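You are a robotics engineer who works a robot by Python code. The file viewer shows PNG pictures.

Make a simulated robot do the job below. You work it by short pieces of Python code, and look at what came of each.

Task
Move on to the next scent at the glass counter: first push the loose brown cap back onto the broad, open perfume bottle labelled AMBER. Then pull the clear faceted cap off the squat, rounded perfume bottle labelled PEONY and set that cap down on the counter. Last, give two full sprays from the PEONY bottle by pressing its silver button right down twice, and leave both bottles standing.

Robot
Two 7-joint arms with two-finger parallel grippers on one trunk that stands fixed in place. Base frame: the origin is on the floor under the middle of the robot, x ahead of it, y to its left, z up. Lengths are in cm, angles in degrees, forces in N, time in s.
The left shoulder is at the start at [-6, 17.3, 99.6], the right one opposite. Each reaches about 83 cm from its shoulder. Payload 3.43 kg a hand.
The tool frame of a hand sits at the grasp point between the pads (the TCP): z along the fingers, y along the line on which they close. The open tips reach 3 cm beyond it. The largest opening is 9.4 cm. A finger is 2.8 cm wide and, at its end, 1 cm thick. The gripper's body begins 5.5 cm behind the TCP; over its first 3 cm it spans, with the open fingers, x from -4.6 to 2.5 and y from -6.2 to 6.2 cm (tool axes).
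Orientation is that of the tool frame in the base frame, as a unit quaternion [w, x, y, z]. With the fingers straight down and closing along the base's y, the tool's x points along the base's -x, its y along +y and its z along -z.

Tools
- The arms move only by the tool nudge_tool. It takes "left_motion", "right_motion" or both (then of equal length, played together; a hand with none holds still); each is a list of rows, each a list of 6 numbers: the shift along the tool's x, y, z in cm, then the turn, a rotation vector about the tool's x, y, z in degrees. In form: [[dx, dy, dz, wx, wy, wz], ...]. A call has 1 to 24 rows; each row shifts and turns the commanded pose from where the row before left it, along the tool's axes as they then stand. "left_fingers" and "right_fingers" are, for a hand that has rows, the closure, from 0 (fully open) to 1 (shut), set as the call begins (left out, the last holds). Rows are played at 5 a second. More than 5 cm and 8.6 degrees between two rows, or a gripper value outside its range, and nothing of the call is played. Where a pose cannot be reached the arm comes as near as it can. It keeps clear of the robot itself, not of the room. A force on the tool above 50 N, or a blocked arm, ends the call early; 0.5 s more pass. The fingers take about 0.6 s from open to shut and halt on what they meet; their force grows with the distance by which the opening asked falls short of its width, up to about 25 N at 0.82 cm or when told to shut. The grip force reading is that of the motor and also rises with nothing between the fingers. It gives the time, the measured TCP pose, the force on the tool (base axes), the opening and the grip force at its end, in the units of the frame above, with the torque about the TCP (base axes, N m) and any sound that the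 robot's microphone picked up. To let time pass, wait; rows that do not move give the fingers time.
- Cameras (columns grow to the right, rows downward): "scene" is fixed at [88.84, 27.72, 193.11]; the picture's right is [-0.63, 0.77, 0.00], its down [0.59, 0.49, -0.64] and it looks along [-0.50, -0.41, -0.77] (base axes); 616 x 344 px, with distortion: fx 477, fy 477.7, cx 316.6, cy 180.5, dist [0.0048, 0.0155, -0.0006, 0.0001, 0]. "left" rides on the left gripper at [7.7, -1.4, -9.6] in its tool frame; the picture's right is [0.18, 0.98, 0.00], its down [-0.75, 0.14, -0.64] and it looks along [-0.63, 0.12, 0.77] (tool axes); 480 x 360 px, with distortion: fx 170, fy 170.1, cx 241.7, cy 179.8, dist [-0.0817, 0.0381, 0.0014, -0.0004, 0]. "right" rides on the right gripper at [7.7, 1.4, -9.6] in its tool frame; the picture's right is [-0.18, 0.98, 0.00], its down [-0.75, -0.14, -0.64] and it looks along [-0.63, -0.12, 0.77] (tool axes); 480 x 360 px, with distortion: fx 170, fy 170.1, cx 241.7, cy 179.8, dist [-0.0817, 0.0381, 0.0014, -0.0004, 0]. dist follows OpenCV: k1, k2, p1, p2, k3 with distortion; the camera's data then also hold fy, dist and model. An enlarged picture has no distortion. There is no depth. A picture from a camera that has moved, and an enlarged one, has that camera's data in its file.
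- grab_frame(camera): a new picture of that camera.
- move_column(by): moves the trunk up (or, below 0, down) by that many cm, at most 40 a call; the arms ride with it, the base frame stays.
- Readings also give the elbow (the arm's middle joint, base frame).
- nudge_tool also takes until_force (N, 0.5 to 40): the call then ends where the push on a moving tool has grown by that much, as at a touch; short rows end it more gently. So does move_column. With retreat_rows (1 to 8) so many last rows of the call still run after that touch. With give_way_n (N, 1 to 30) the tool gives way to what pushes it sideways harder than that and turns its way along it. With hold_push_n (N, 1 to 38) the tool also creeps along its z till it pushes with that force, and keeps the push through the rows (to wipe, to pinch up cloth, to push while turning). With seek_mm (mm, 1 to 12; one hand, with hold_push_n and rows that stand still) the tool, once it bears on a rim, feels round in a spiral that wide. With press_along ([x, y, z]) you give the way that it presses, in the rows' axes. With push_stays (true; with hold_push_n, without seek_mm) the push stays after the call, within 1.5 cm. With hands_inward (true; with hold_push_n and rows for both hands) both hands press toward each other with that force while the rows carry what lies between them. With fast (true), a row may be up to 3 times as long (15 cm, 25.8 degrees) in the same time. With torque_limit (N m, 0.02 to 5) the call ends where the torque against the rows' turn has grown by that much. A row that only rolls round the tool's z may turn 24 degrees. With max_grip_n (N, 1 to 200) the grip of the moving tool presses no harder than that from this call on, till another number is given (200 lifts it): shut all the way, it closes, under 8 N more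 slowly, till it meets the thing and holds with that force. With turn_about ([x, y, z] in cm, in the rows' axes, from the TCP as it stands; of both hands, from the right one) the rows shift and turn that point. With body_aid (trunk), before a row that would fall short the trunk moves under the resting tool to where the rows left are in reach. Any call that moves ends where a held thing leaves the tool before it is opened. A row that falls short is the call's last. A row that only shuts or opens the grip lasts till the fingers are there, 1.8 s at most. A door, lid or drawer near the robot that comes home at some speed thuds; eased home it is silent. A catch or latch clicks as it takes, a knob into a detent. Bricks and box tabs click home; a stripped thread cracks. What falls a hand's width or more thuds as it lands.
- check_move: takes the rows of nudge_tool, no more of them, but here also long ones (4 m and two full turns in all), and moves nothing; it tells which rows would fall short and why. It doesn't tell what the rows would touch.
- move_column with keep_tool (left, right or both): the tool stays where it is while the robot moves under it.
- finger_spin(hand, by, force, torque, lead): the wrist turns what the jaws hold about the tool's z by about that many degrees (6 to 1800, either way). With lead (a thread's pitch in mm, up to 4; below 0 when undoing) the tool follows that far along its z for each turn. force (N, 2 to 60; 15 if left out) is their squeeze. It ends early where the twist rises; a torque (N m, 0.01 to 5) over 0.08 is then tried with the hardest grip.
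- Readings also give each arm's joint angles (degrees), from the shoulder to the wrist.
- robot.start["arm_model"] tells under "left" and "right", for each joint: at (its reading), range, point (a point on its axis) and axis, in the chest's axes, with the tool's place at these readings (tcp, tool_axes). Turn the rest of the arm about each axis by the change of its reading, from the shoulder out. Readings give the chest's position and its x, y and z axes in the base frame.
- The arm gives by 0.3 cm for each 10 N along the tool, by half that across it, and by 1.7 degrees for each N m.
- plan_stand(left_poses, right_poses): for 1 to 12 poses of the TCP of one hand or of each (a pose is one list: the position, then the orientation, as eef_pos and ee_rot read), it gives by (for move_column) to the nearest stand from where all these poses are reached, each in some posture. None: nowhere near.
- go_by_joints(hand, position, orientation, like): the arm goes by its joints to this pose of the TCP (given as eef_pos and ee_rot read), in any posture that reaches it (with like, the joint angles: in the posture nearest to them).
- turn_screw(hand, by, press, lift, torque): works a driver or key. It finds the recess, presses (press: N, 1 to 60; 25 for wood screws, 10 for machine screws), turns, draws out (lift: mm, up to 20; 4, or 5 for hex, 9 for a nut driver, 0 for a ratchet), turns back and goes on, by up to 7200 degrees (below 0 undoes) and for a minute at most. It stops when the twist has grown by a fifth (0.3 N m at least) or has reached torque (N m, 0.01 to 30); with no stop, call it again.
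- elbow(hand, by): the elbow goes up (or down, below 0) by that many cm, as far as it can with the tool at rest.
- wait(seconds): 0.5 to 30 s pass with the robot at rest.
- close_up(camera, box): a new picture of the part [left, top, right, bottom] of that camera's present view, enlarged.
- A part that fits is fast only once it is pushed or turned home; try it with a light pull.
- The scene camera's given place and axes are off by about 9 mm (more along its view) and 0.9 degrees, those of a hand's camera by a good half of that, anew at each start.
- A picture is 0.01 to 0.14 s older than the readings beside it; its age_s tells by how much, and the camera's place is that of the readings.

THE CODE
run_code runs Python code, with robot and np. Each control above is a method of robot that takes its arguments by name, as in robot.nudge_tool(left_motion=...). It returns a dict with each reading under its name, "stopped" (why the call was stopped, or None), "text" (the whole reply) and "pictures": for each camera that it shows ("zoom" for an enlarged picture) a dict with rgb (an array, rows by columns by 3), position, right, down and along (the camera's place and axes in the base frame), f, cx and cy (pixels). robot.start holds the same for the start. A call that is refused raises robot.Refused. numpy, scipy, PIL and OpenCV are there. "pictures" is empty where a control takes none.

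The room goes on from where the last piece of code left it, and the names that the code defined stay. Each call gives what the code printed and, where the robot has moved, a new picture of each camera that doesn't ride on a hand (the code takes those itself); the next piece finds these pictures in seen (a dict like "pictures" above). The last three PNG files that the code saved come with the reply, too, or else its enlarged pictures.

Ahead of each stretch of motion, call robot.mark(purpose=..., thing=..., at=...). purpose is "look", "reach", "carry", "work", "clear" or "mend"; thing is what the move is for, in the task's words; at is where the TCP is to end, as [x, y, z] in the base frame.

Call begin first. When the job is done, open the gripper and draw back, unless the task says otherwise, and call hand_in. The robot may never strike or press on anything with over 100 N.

Request:
begin()

```text
The code runs in /workdir/runs/start0.
clock: 0.0
left_eef_pos: [29.78, 0.83, 121.38]
left_ee_rot: [-0.001, 0.0, 1.0, -0.001]
left_contact_force: [0.0, 0.2, 0.6]
left_moment: [-0.03, -0.01, 0.0]
left_gripper_width: 9.37
left_gripper_force: 0.2
left_joint angles: [-60.8, 21.2, -21.9, 57.7, -13.7, 108.1, 34.7]
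left_elbow: [6.85, 15.79, 129.41]
right_eef_pos: [25.83, -25.61, 124.01]
right_ee_rot: [0.001, 0.0, 1.0, 0.0]
right_contact_force: [-0.5, -0.2, -0.2]
right_moment: [-0.02, -0.04, 0.0]
right_gripper_width: 9.4
right_gripper_force: 0.0
right_joint angles: [0.5, -4.0, 18.3, 67.1, -22.2, 112.8, 6.8]
right_elbow: [-0.2, -27.43, 130.0]
trunk travel left (down, up): [-27.4, 6.2]
chest position: [-9.01, 0.02, 100.09]
chest axes: [[0.989, -0.0002, -0.1481], [0.0002, 1.0, 0.0], [0.1481, 0.0, 0.989]]
at 0 s; pictures: scene
```

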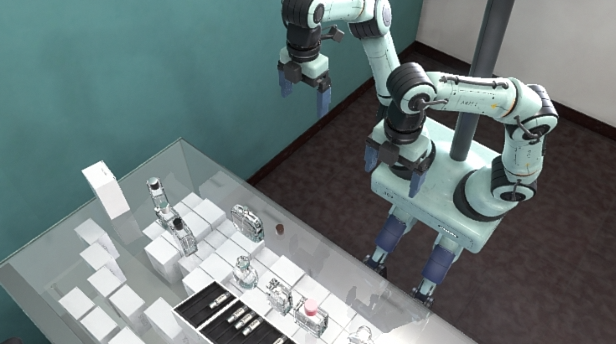

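```python
from PIL import Image
import json
print(robot.start.keys())
print(robot.start['arm_model'])
def save(p,name,s=1):
    im=Image.fromarray(np.asarray(p['rgb']).astype(np.uint8))
    if s!=1: im=im.resize((int(im.width*s),int(im.height*s)),Image.LANCZOS)
    im.save(name)
r=robot.close_up(camera='scene',box=[130,160,400,344]); print(r['text']); z0=r['pictures']['zoom']; save(z0,'z0.png')
print({k:v for k,v in z0.items() if k!='rgb'}, z0['rgb'].shape)
r=robot.grab_frame(camera='left'); l0=r['pictures']['left']; save(l0,'l0.png',2)
print({k:v for k,v in l0.items() if k!='rgb'})
r=robot.grab_frame(camera='right'); r0=r['pictures']['right']; save(r0,'r0.png',2)
print({k:v for k,v in r0.items() if k!='rgb'})
```

```text
dict_keys(['stopped', 'text', 'clock', 'left_eef_pos', 'left_ee_rot', 'left_contact_force', 'left_moment', 'left_gripper_width', 'left_gripper_force', 'left_joint angles', 'left_elbow', 'right_eef_pos', 'right_ee_rot', 'right_contact_force', 'right_moment', 'right_gripper_width', 'right_gripper_force', 'right_joint angles', 'right_elbow', 'trunk travel left (down, up)', 'chest position', 'chest axes', 'pictures', 'arm_model'])
{'left': {'at': [-60.83, 21.24, -21.93, 57.74, -13.7, 108.15, 34.71], 'range': [[-129.0, 129.0], [-84.0, 118.0], [-147.0, 147.0], [2.0, 147.0], [-164.0, 164.0], [-115.0, 115.0], [-172.0, 172.0]], 'point': [[3.0, 11.92, -14.85], [3.0, 17.34, 0.0], [4.71, 17.56, 9.52], [11.34, 15.75, 31.3], [17.37, 11.91, 38.53], [32.07, 0.97, 47.12], [33.11, 0.96, 40.2]], 'axis': [[0.0, 0.3429, 0.9394], [0.8732, 0.4578, -0.1671], [-0.1765, -0.0225, -0.9841], [0.6404, 0.7566, -0.1322], [-0.7263, 0.5406, -0.4246], [0.563, 0.8222, 0.0837], [-0.1485, 0.001, 0.9889]], 'slides': [False, False, False, False, False, False, False], 'tcp': [35.12, 0.95, 26.84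], 'tool_axes': [[-0.9889, -0.0003, -0.1485], [-0.0001, 1.0, -0.001], [0.1485, -0.001, -0.9889]]}, 'right': {'at': [0.49, -4.04, 18.28, 67.05, -22.18, 112.77, 6.81], 'range': [[-129.0, 129.0], [-84.0, 118.0], [-147.0, 147.0], [2.0, 147.0], [-164.0, 164.0], [-115.0, 115.0], [-172.0, 172.0]], 'point': [[3.0, -11.92, -14.85], [3.0, -17.34, 0.0], [2.32, -20.65, 9.07], [4.1, -27.42, 30.81], [10.63, -27.85, 38.59], [27.77, -25.62, 49.11], [28.82, -25.62, 42.19]], 'axis': [[0.0, 0.3429, -0.9394], [0.0086, 0.9393, 0.3429], [-0.0704, -0.3415, 0.9373], [-0.3047, 0.902, 0.3058], [0.8473, 0.11, 0.5197], [-0.1179, 0.9929, -0.0181], [0.1496, -0.0002, -0.9888]], 'slides': [False, False, False, False, False, False, False], 'tcp': [30.84, -25.63, 28.84], 'tool_axes': [[-0.9888, -0.0007, -0.1496], [-0.0007, 1.0, -0.0003], [0.1496, -0.0002, -0.9888]]}}
1.89 times; it has an f, cx and cy of its own
{'position': array([ 88.84,  27.72, 193.11]), 'right': array([-0.6339,  0.7734,  0.    ]), 'down': array([ 0.5937,  0.4866, -0.6409]), 'along': array([-0.4957, -0.4062, -0.7676]), 'f': 899.5, 'cx': 405.1, 'cy': 38.6, 'age_s': 0.082} (346, 616, 3)
{'position': array([ 21.99,  -0.47, 131.08]), 'right': array([-0.1846,  0.9828, -0.002 ]), 'down': array([0.7531, 0.1427, 0.6422]), 'along': array([ 0.6315,  0.117 , -0.7665]), 'f': 170.0, 'cx': 241.7, 'cy': 179.8, 'fy': 170.1, 'dist': array([-0.0817,  0.0381,  0.0014, -0.0004,  0.    ]), 'model': 'radial', 'age_s': 0.019}
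{'position': array([ 18.13, -24.04, 133.74]), 'right': array([ 1.838e-01,  9.830e-01, -8.000e-04]), 'down': array([ 0.7526, -0.1402,  0.6434]), 'along': array([ 0.6324, -0.1188, -0.7655]), 'f': 170.0, 'cx': 241.7, 'cy': 179.8, 'fy': 170.1, 'dist': array([-0.0817,  0.0381,  0.0014, -0.0004,  0.    ]), 'model': 'radial', 'age_s': 0.041}
at 0 s; pictures: z0.png, l0.png, r0.png
```

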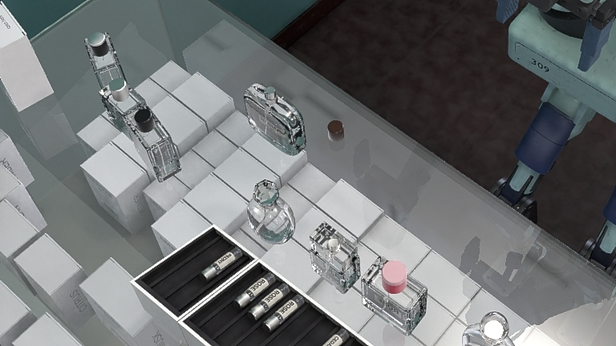

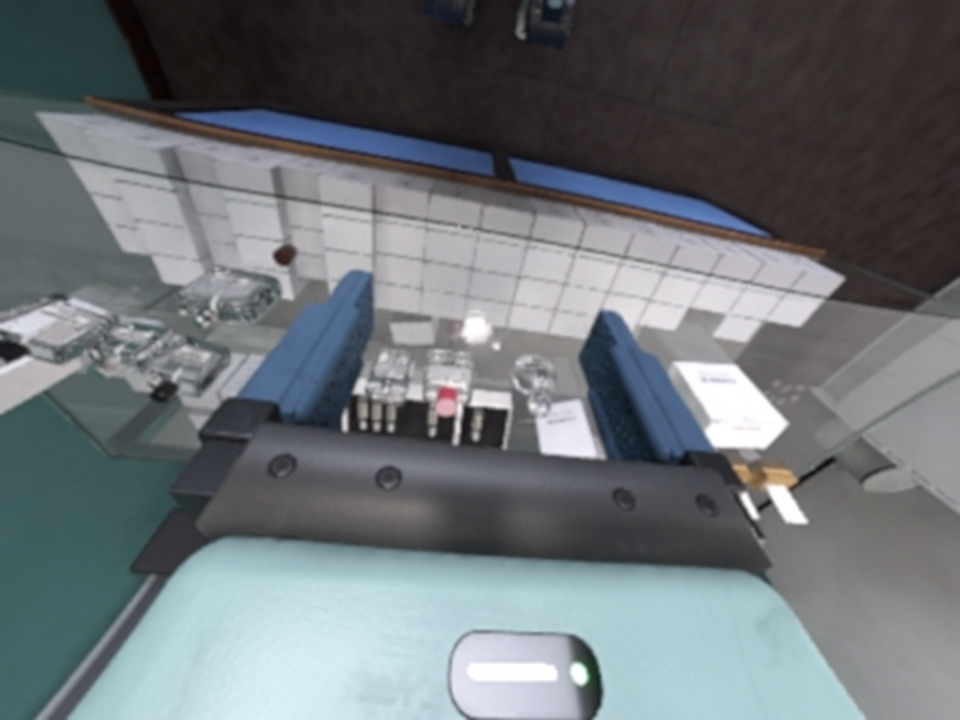

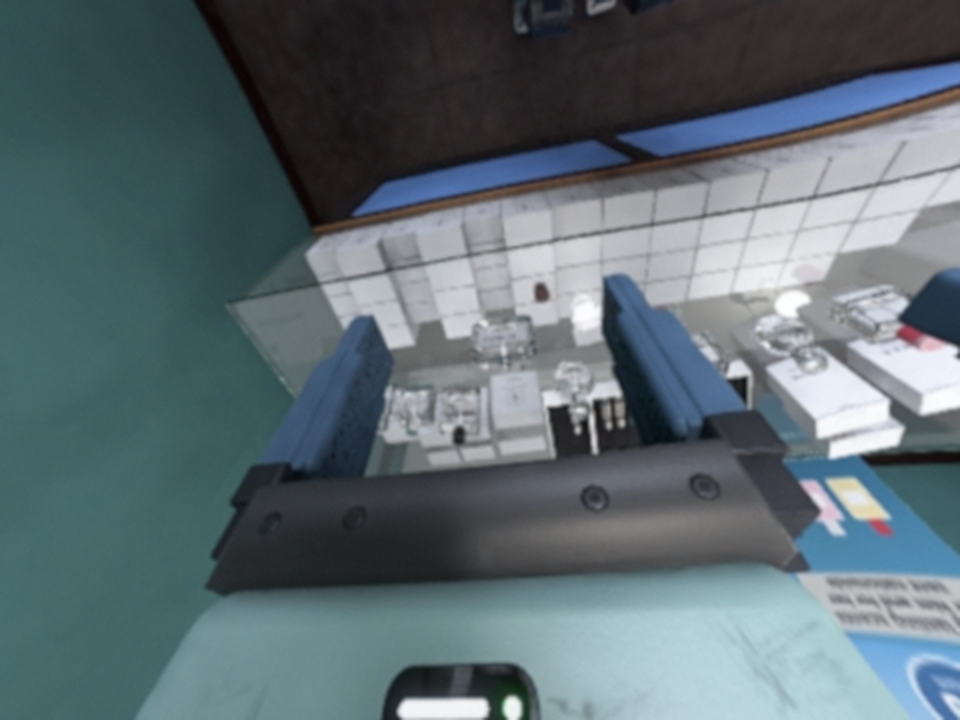

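```python
Z={}
def zoom(cam,box,name,s=1):
    r=robot.close_up(camera=cam,box=box); z=r['pictures']['zoom']; Z[name]=z; save(z,name+'.png',s)
    print(name,r['text'],z['rgb'].shape,z['f'],z['cx'],z['cy'])
    return z
zoom('scene',[215,195,305,250],'za',2)
zoom('scene',[210,245,300,300],'zb',2)
zoom('scene',[255,270,385,344],'zc',2)
```

```text
za 6.31 times; it has an f, cx and cy of its own (346, 616, 3) 3009.5 665.0 -91.4
zb 6.31 times; it has an f, cx and cy of its own (346, 616, 3) 3009.5 696.6 -406.8
zc 4.69 times; it has an f, cx and cy of its own (346, 616, 3) 2236.7 292.0 -419.1
at 0 s; pictures: za.png, zb.png, zc.png
```

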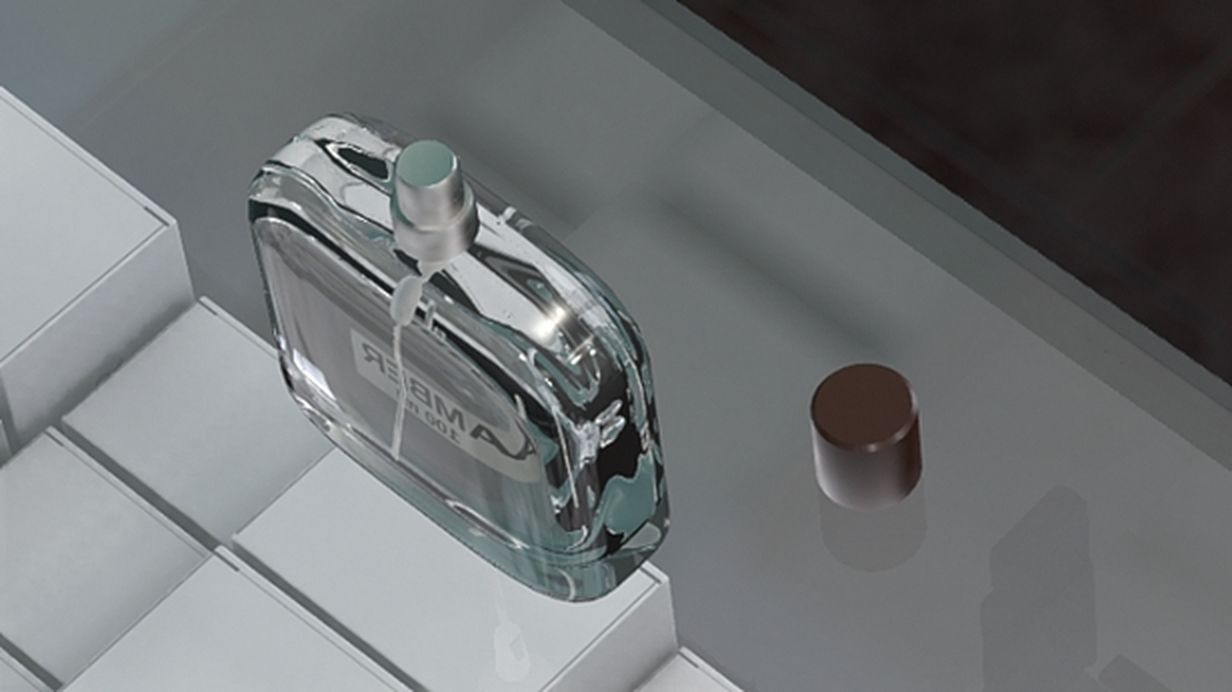

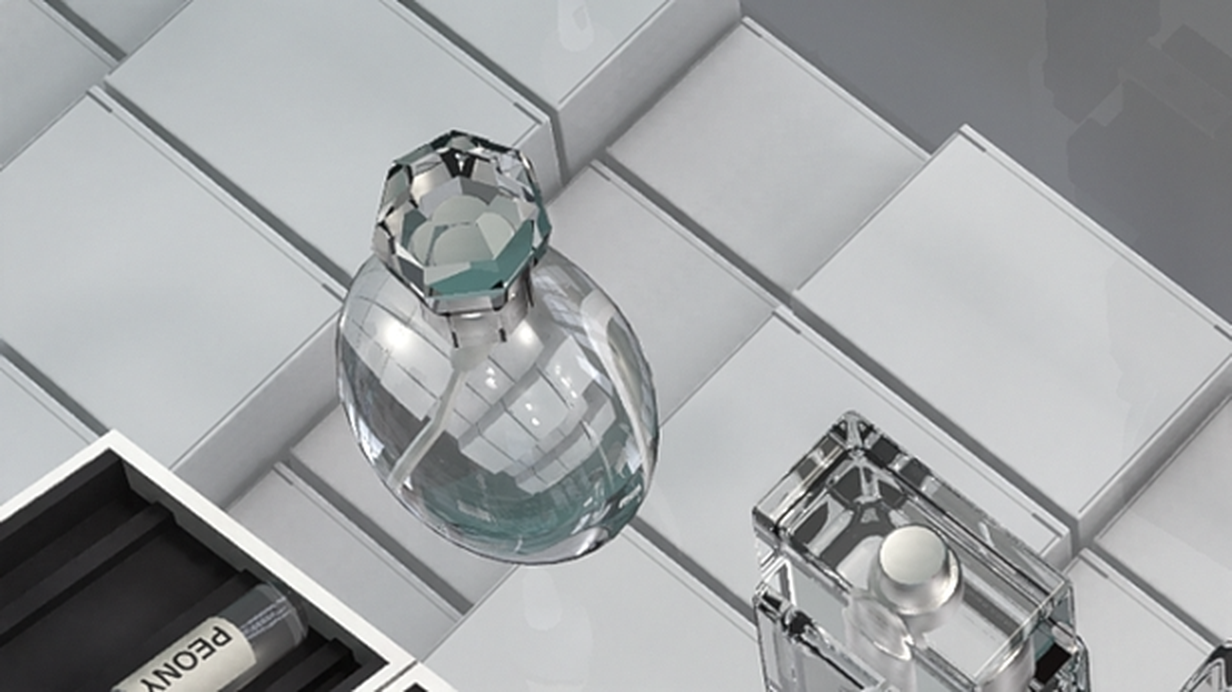

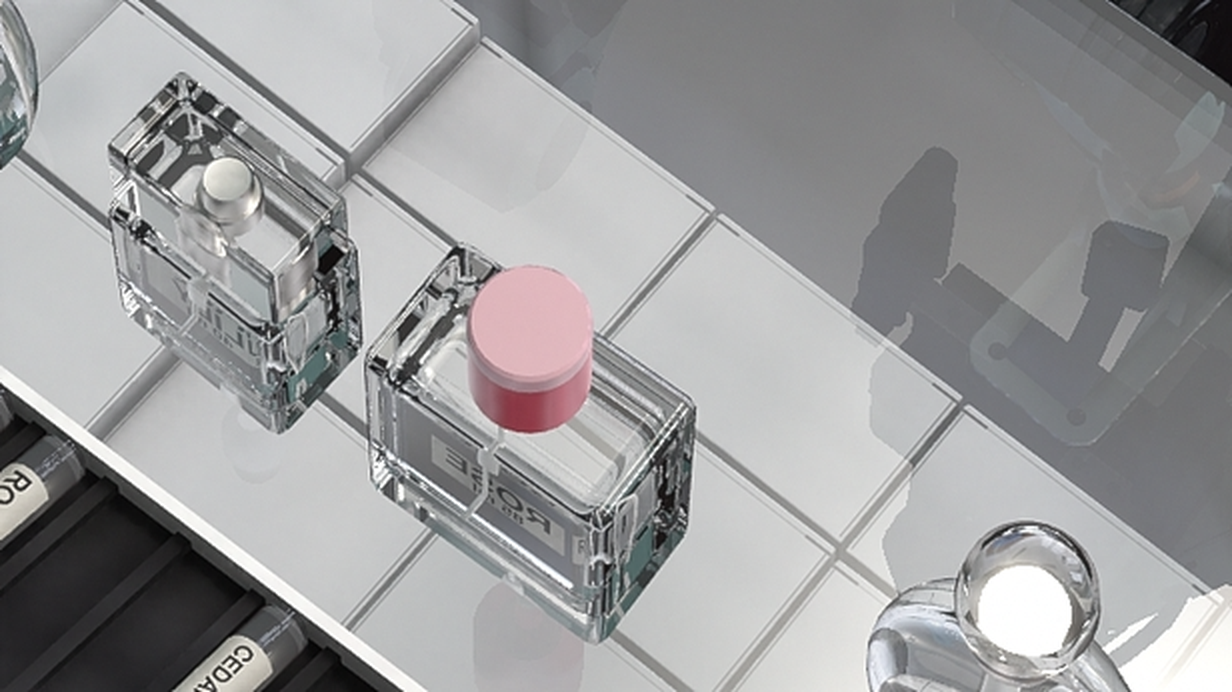

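```python
zoom('right',[225,130,305,190],'ra',2)
zoom('right',[255,165,325,218],'rb',2)
zoom('left',[80,110,160,170],'la',2)
```

```text
ra 5.87 times; it has an f, cx and cy of its own (358, 480, 3) 998.1 99.8 297.9
rb 6.62 times; it has an f, cx and cy of its own (358, 480, 3) 1125.2 -86.0 100.5
la 5.58 times; it has an f, cx and cy of its own (358, 480, 3) 949.3 944.2 411.6
at 0 s; pictures: ra.png, rb.png, la.png
```

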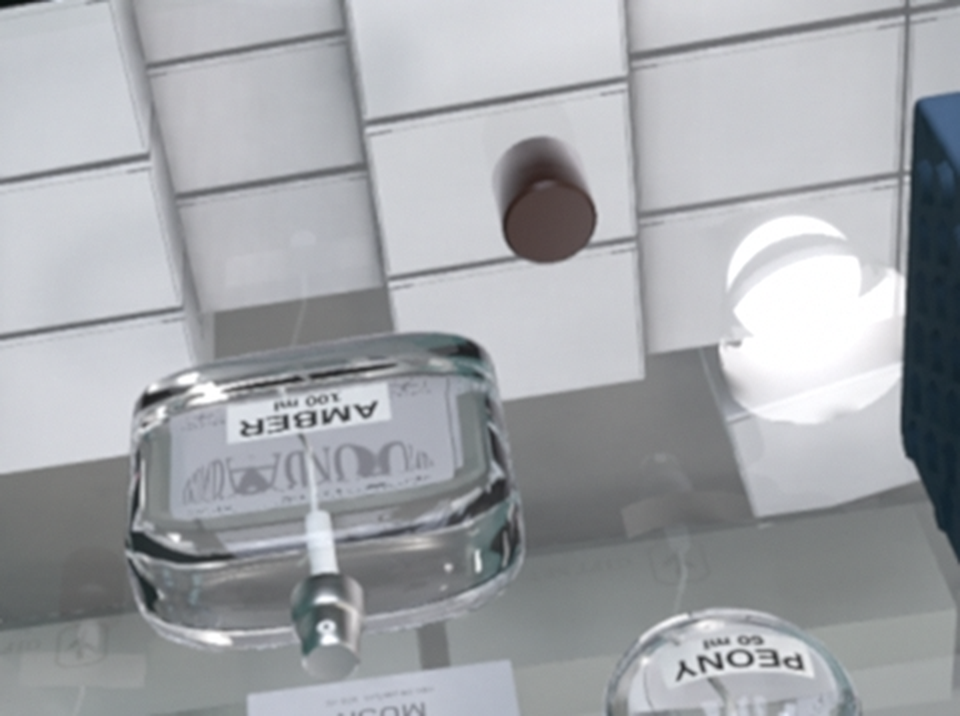

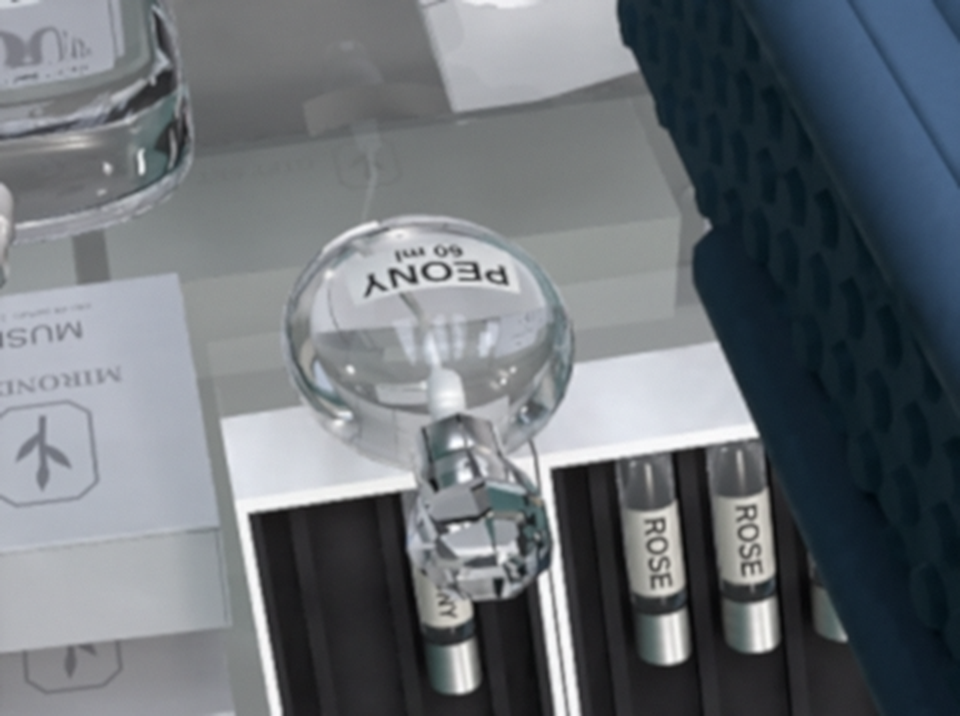

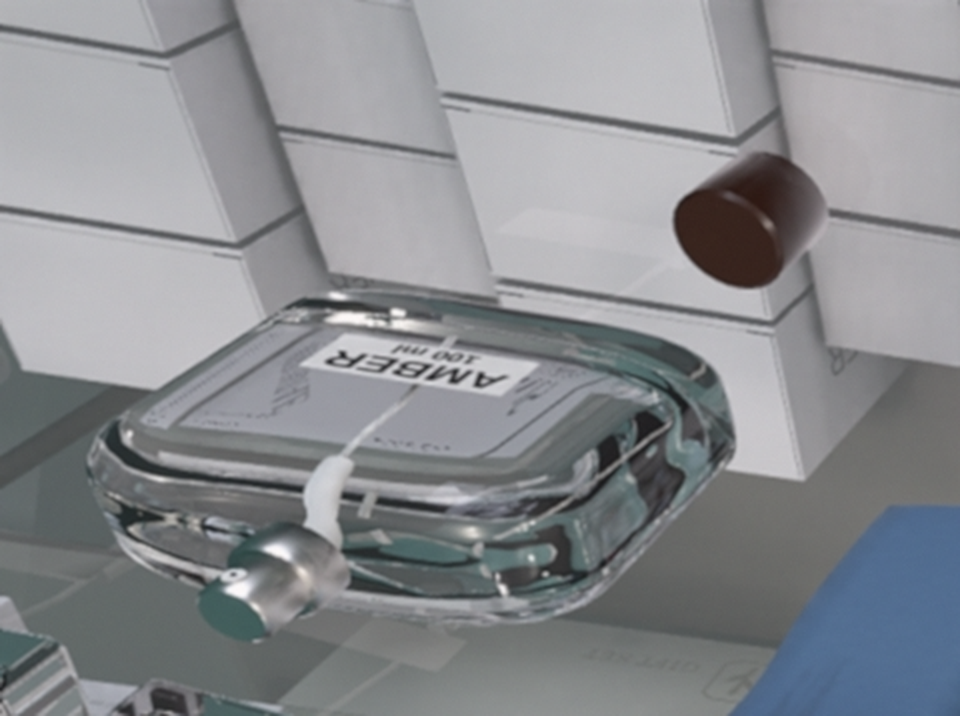

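```python
def ray(p,u,v,s=2):
    u=(u+0.5)/s-0.5; v=(v+0.5)/s-0.5
    d=np.array(p['along'])+(u-p['cx'])/p['f']*np.array(p['right'])+(v-p['cy'])/p['f']*np.array(p['down'])
    return np.array(p['position'],float), d/np.linalg.norm(d)
def tri(obs,verbose=True):
    A=np.zeros((3,3));b=np.zeros(3);R=[]
    for n,u,v in obs:
        o,d=ray(Z[n],u,v);M=np.eye(3)-np.outer(d,d);A+=M;b+=M@o;R.append((o,M))
    X=np.linalg.solve(A,b)
    if verbose: print(np.round(X,2),[round(float(np.linalg.norm(M@(X-o))),2) for o,M in R])
    return X
def onz(n,u,v,z):
    o,d=ray(Z[n],u,v);return o+d*(z-o[2])/d[2]
def proj(n,X,s=2):
    p=Z[n];d=np.array(X)-p['position'];w=d@p['along']
    return np.array([(p['cx']+p['f']*(d@p['right'])/w+0.5)*s-0.5,(p['cy']+p['f']*(d@p['down'])/w+0.5)*s-0.5])
for o in ([('za',864,405),('ra',549,221),('la',727,238)],[('za',427,163),('ra',331,660),('la',232,616)]):
    tri(o);tri(o[1:]);tri(o[:2]);tri([o[0],o[2]]);print()
tri([('zb',462,200),('rb',482,555)])
zoom('left',[130,140,290,260],'lb',2)
zoom('scene',[130,160,240,265],'zd',2)
zoom('scene',[0,130,380,344],'ze',2)
```

```text
[ 42.05 -21.23  93.8 ] [1.12, 0.84, 0.31]
[ 41.37 -20.53  94.47] [0.07, 0.07]
[ 42.11 -21.3   94.08] [0.97, 0.97]
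[ 42.24 -21.95  93.23] [0.63, 0.63]

[ 47.16 -27.3  101.79] [0.98, 0.77, 0.25]
[ 46.43 -26.53 102.27] [0.05, 0.05]
[ 47.19 -27.32 102.01] [0.87, 0.87]
[ 47.33 -27.98 101.48] [0.53, 0.53]

[ 57.51 -17.76 101.73] [0.86, 0.86]
lb 2.88 times; it has an f, cx and cy of its own (358, 480, 3) 490.1 335.8 118.9
zd 3.31 times; it has an f, cx and cy of its own (346, 616, 3) 1576.7 742.6 67.6
ze 1.62 times; it has an f, cx and cy of its own (346, 616, 3) 773.9 512.1 81.7
at 0 s; pictures: lb.png, zd.png, ze.png
```

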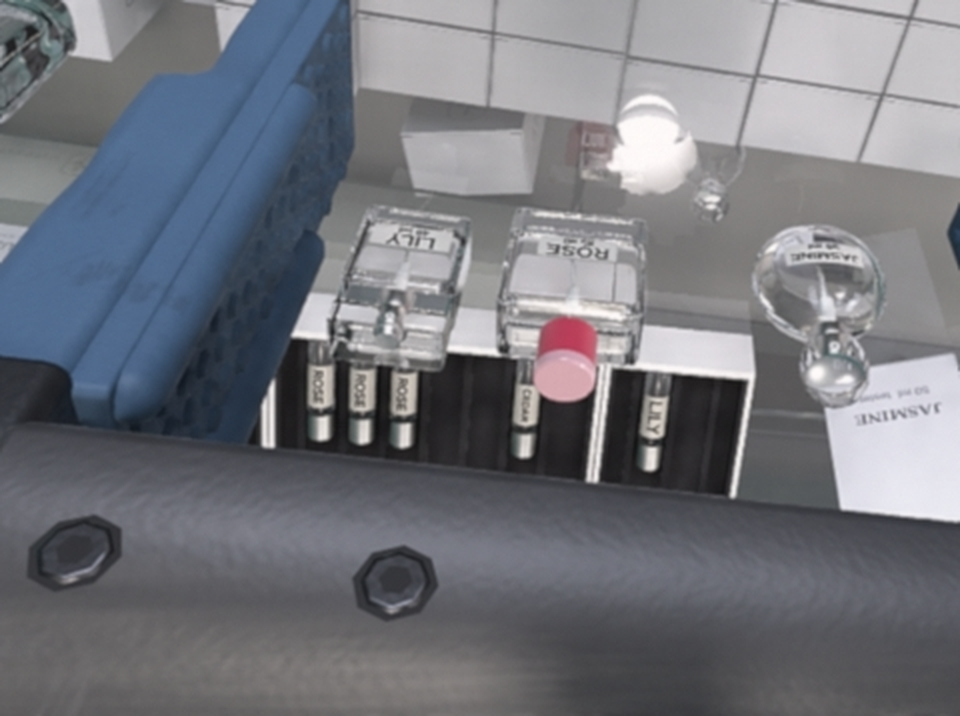

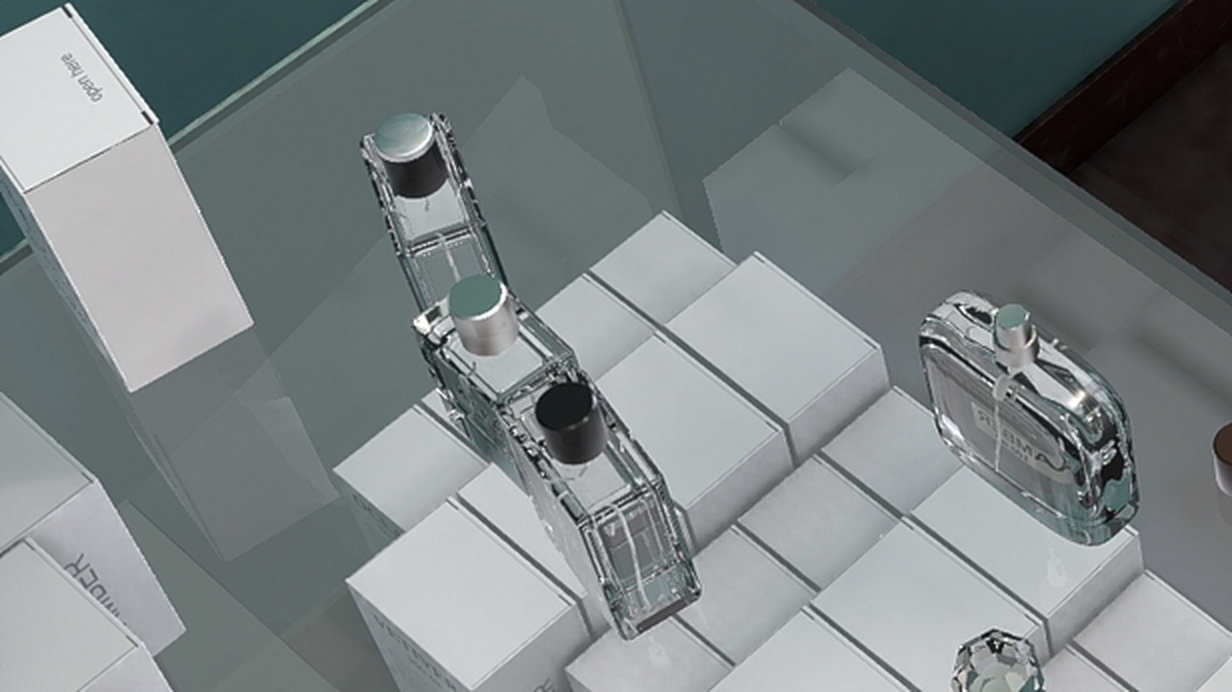

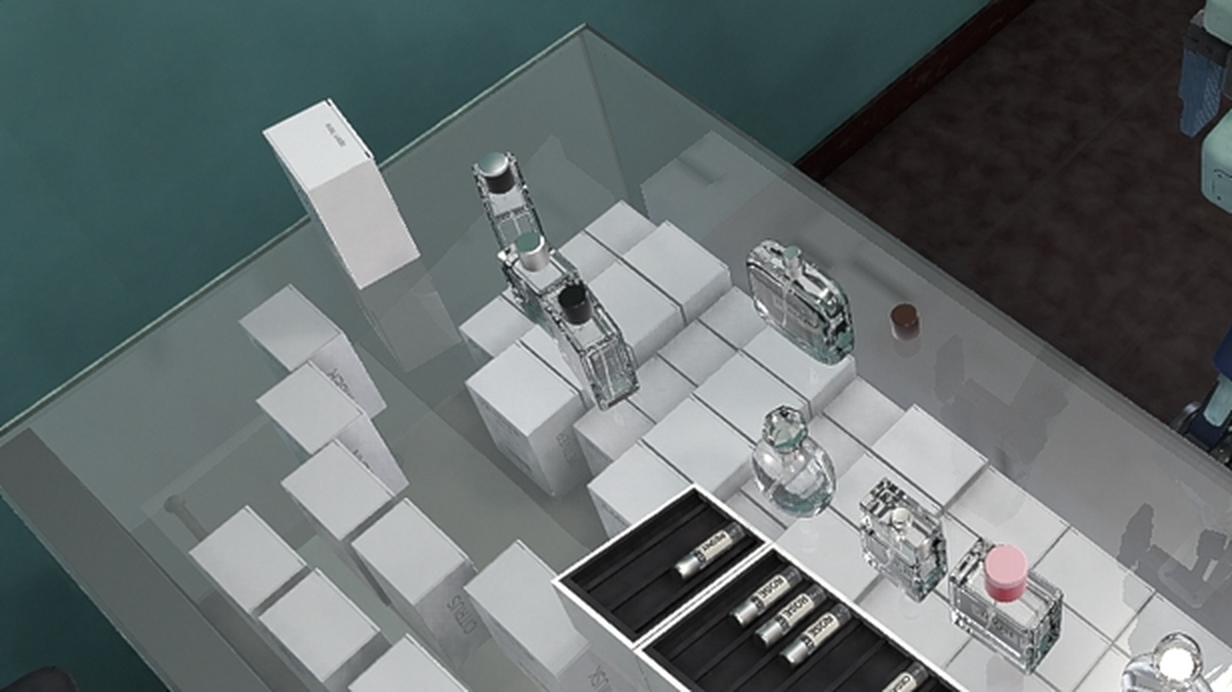

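```python
from scipy.spatial.transform import Rotation as Rot
def q2R(q): return Rot.from_quat([q[1],q[2],q[3],q[0]]).as_matrix()
def R2q(R):
    q=Rot.from_matrix(R).as_quat(); return [float(q[3]),float(q[0]),float(q[1]),float(q[2])]
R0=np.diag([-1.,1,-1])
def ori(yaw=0,tilt=0,roll=0):
    # tilt: fingers lean from straight down toward heading yaw; roll about tool z
    return Rot.from_euler('z',yaw,degrees=True).as_matrix()@Rot.from_euler('y',-tilt,degrees=True).as_matrix()@R0@Rot.from_euler('z',roll,degrees=True).as_matrix()
def pose(p,R): return [float(x) for x in p]+R2q(R)
for t in (0,10,20,30):
    print(t,robot.plan_stand(right_poses=[pose([56.8,-17,103],ori(0,t)),pose([56.8,-17,108],ori(0,t))])['text'])
for y,t in ((0,45),(-25,45),(-25,55),(-30,70)):
    for roll in (0,180):
        print(y,t,roll,robot.plan_stand(left_poses=[pose([56.8,-17,95.5],ori(y,t,roll))])['text'])
zoom('scene',[240,10,380,125],'hr',2)
zoom('scene',[335,100,475,205],'hl',2)
```

```text
0 by: None
10 by: None
20 by: None
30 by: 0.0
0 45 0 by: None
0 45 180 by: None
-25 45 0 by: 0.0
-25 45 180 by: 0.0
-25 55 0 by: 0.0
-25 55 180 by: 0.0
-30 70 0 by: 0.0
-30 70 180 by: 0.0
hr 3.02 times; it has an f, cx and cy of its own (346, 616, 3) 1442.1 327.9 514.0
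hl 3.31 times; it has an f, cx and cy of its own (346, 616, 3) 1576.7 15.9 265.5
at 0 s; pictures: scene, hr.png, hl.png
```

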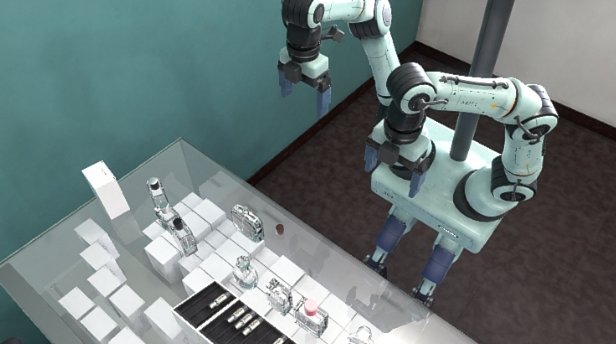

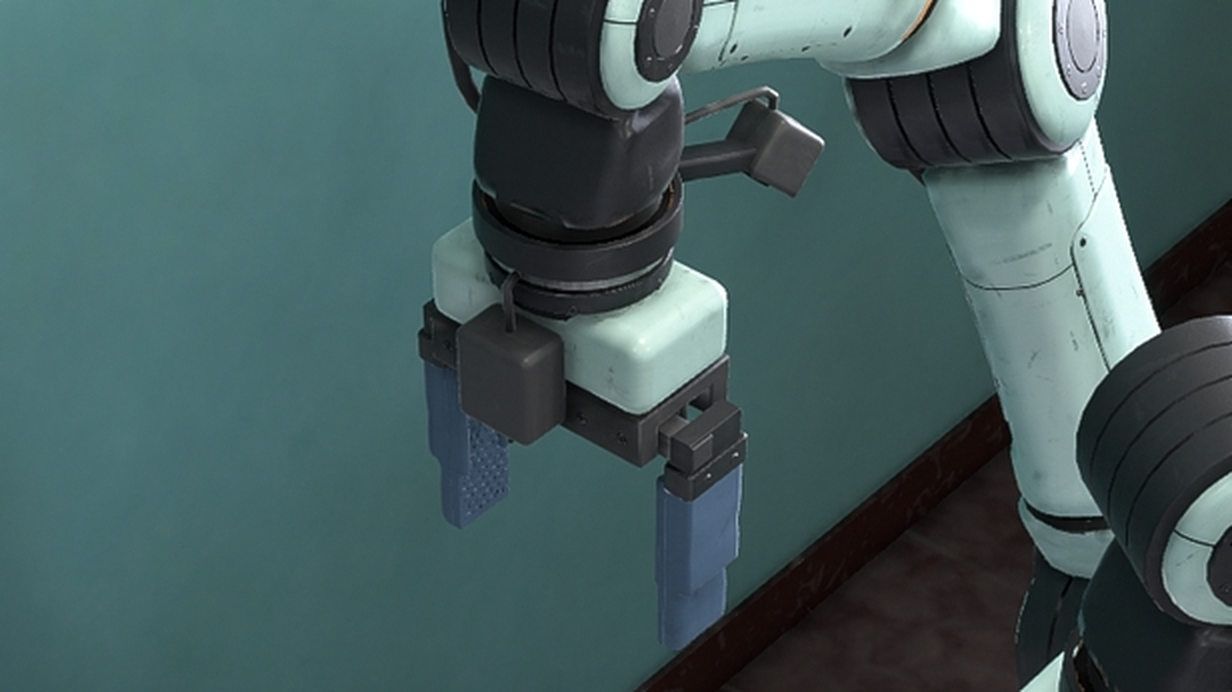

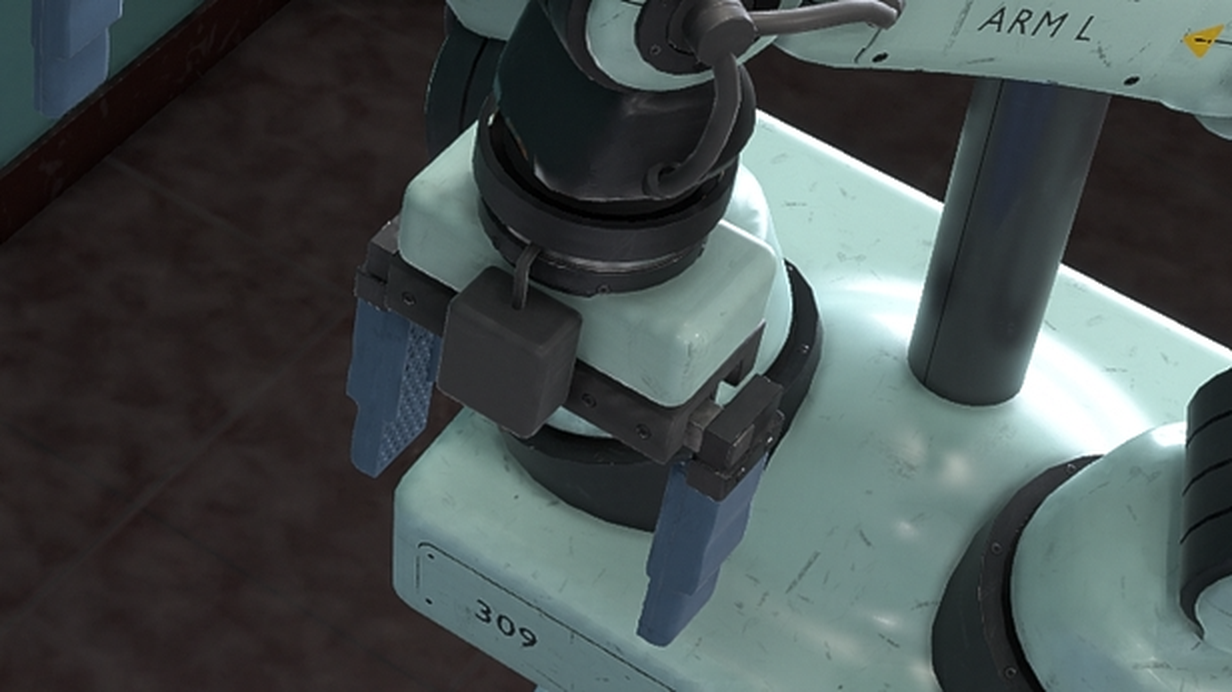

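```python
zoom('right',[110,130,270,250],'rf1',2)
zoom('right',[260,120,420,240],'rf2',2)
zoom('left',[90,100,400,300],'lf1',2)
```

```text
rf1 2.87 times; it has an f, cx and cy of its own (358, 480, 3) 487.8 395.4 149.3
rf2 2.85 times; it has an f, cx and cy of its own (358, 480, 3) 484.9 -52.5 179.6
lf1 1.48 times; it has an f, cx and cy of its own (358, 480, 3) 251.4 234.5 149.1
at 0 s; pictures: rf1.png, rf2.png, lf1.png
```

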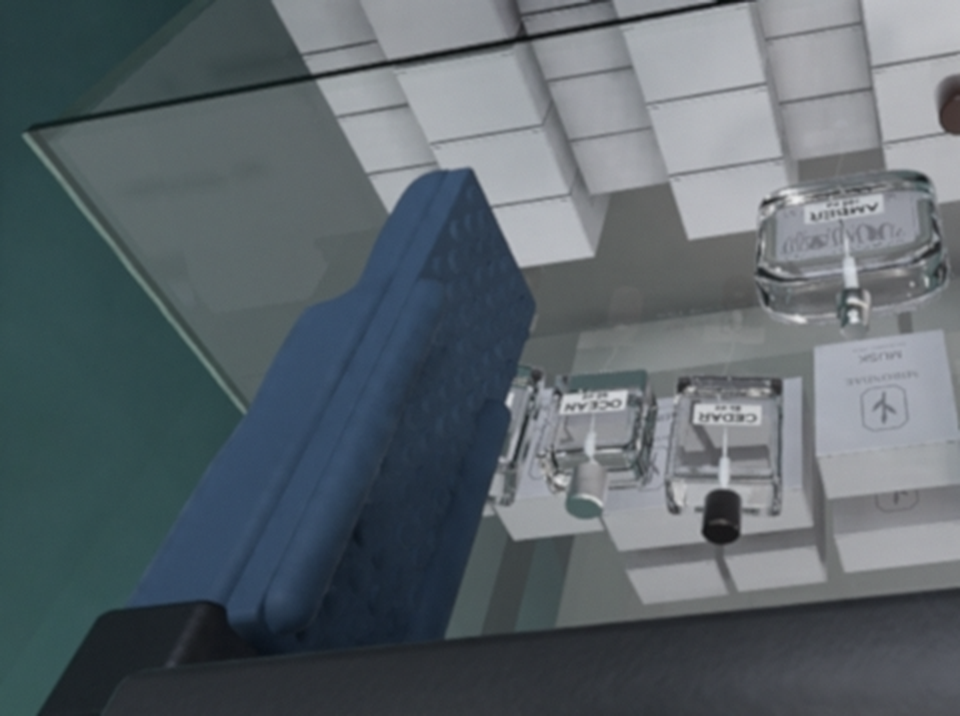

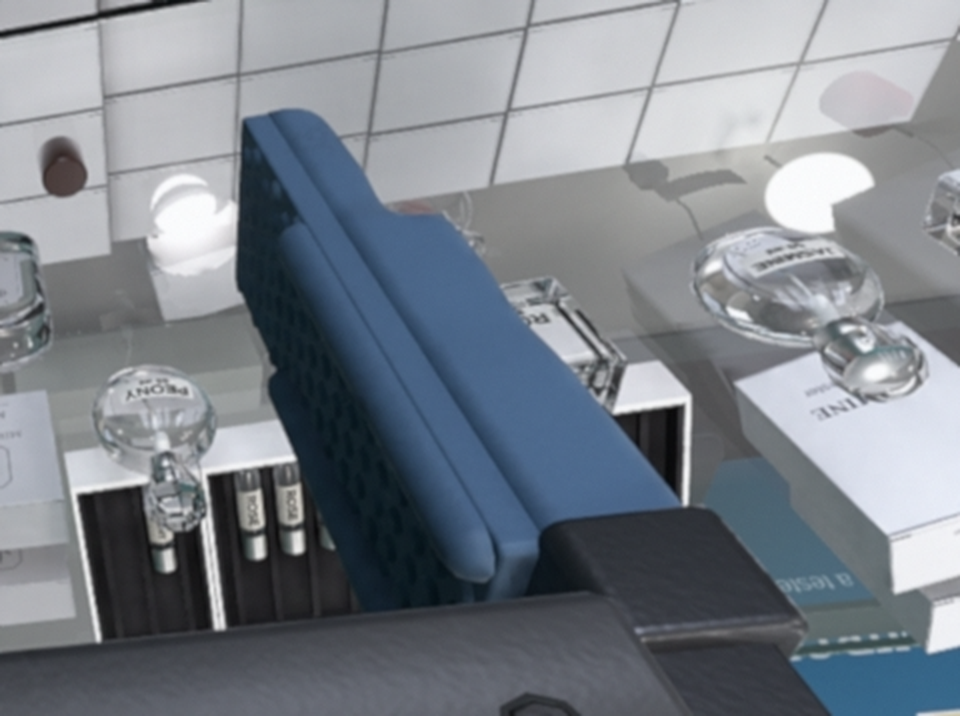

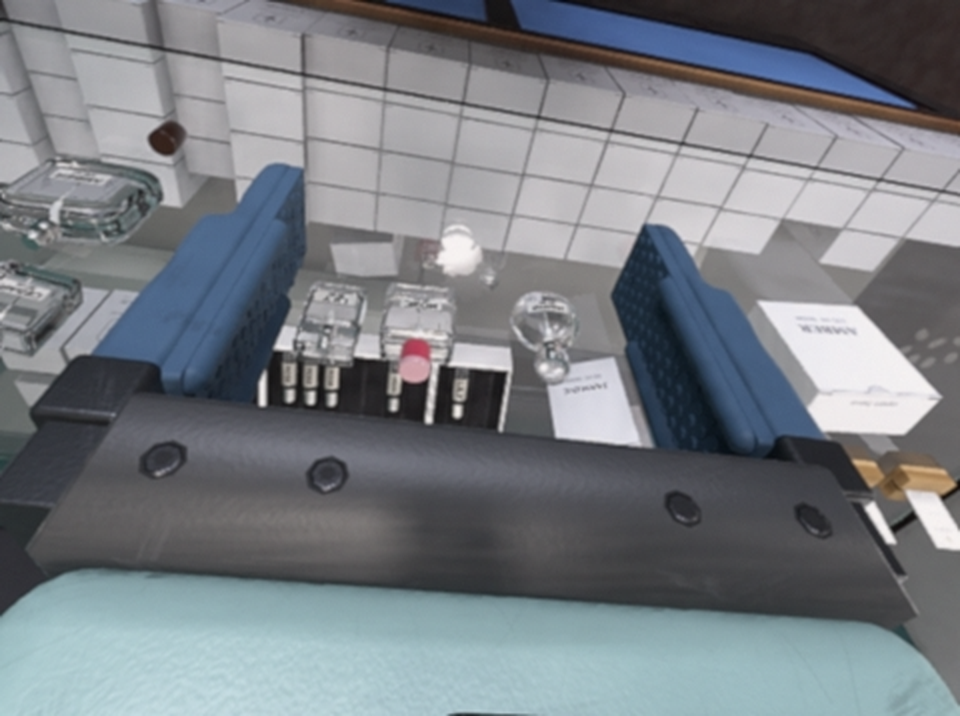

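```python
zoom('right',[90,100,400,300],'rf3',2)
zoom('left',[0,130,130,228],'lc',2)
zoom('scene',[160,255,320,344],'zf',2)
```

```text
rf3 1.48 times; it has an f, cx and cy of its own (358, 480, 3) 251.4 234.5 149.1
lc 3.51 times; it has an f, cx and cy of its own (358, 480, 3) 596.1 868.1 183.2
zf 3.85 times; it has an f, cx and cy of its own (346, 616, 3) 1837.5 602.7 -284.6
at 0 s; pictures: rf3.png, lc.png, zf.png
```

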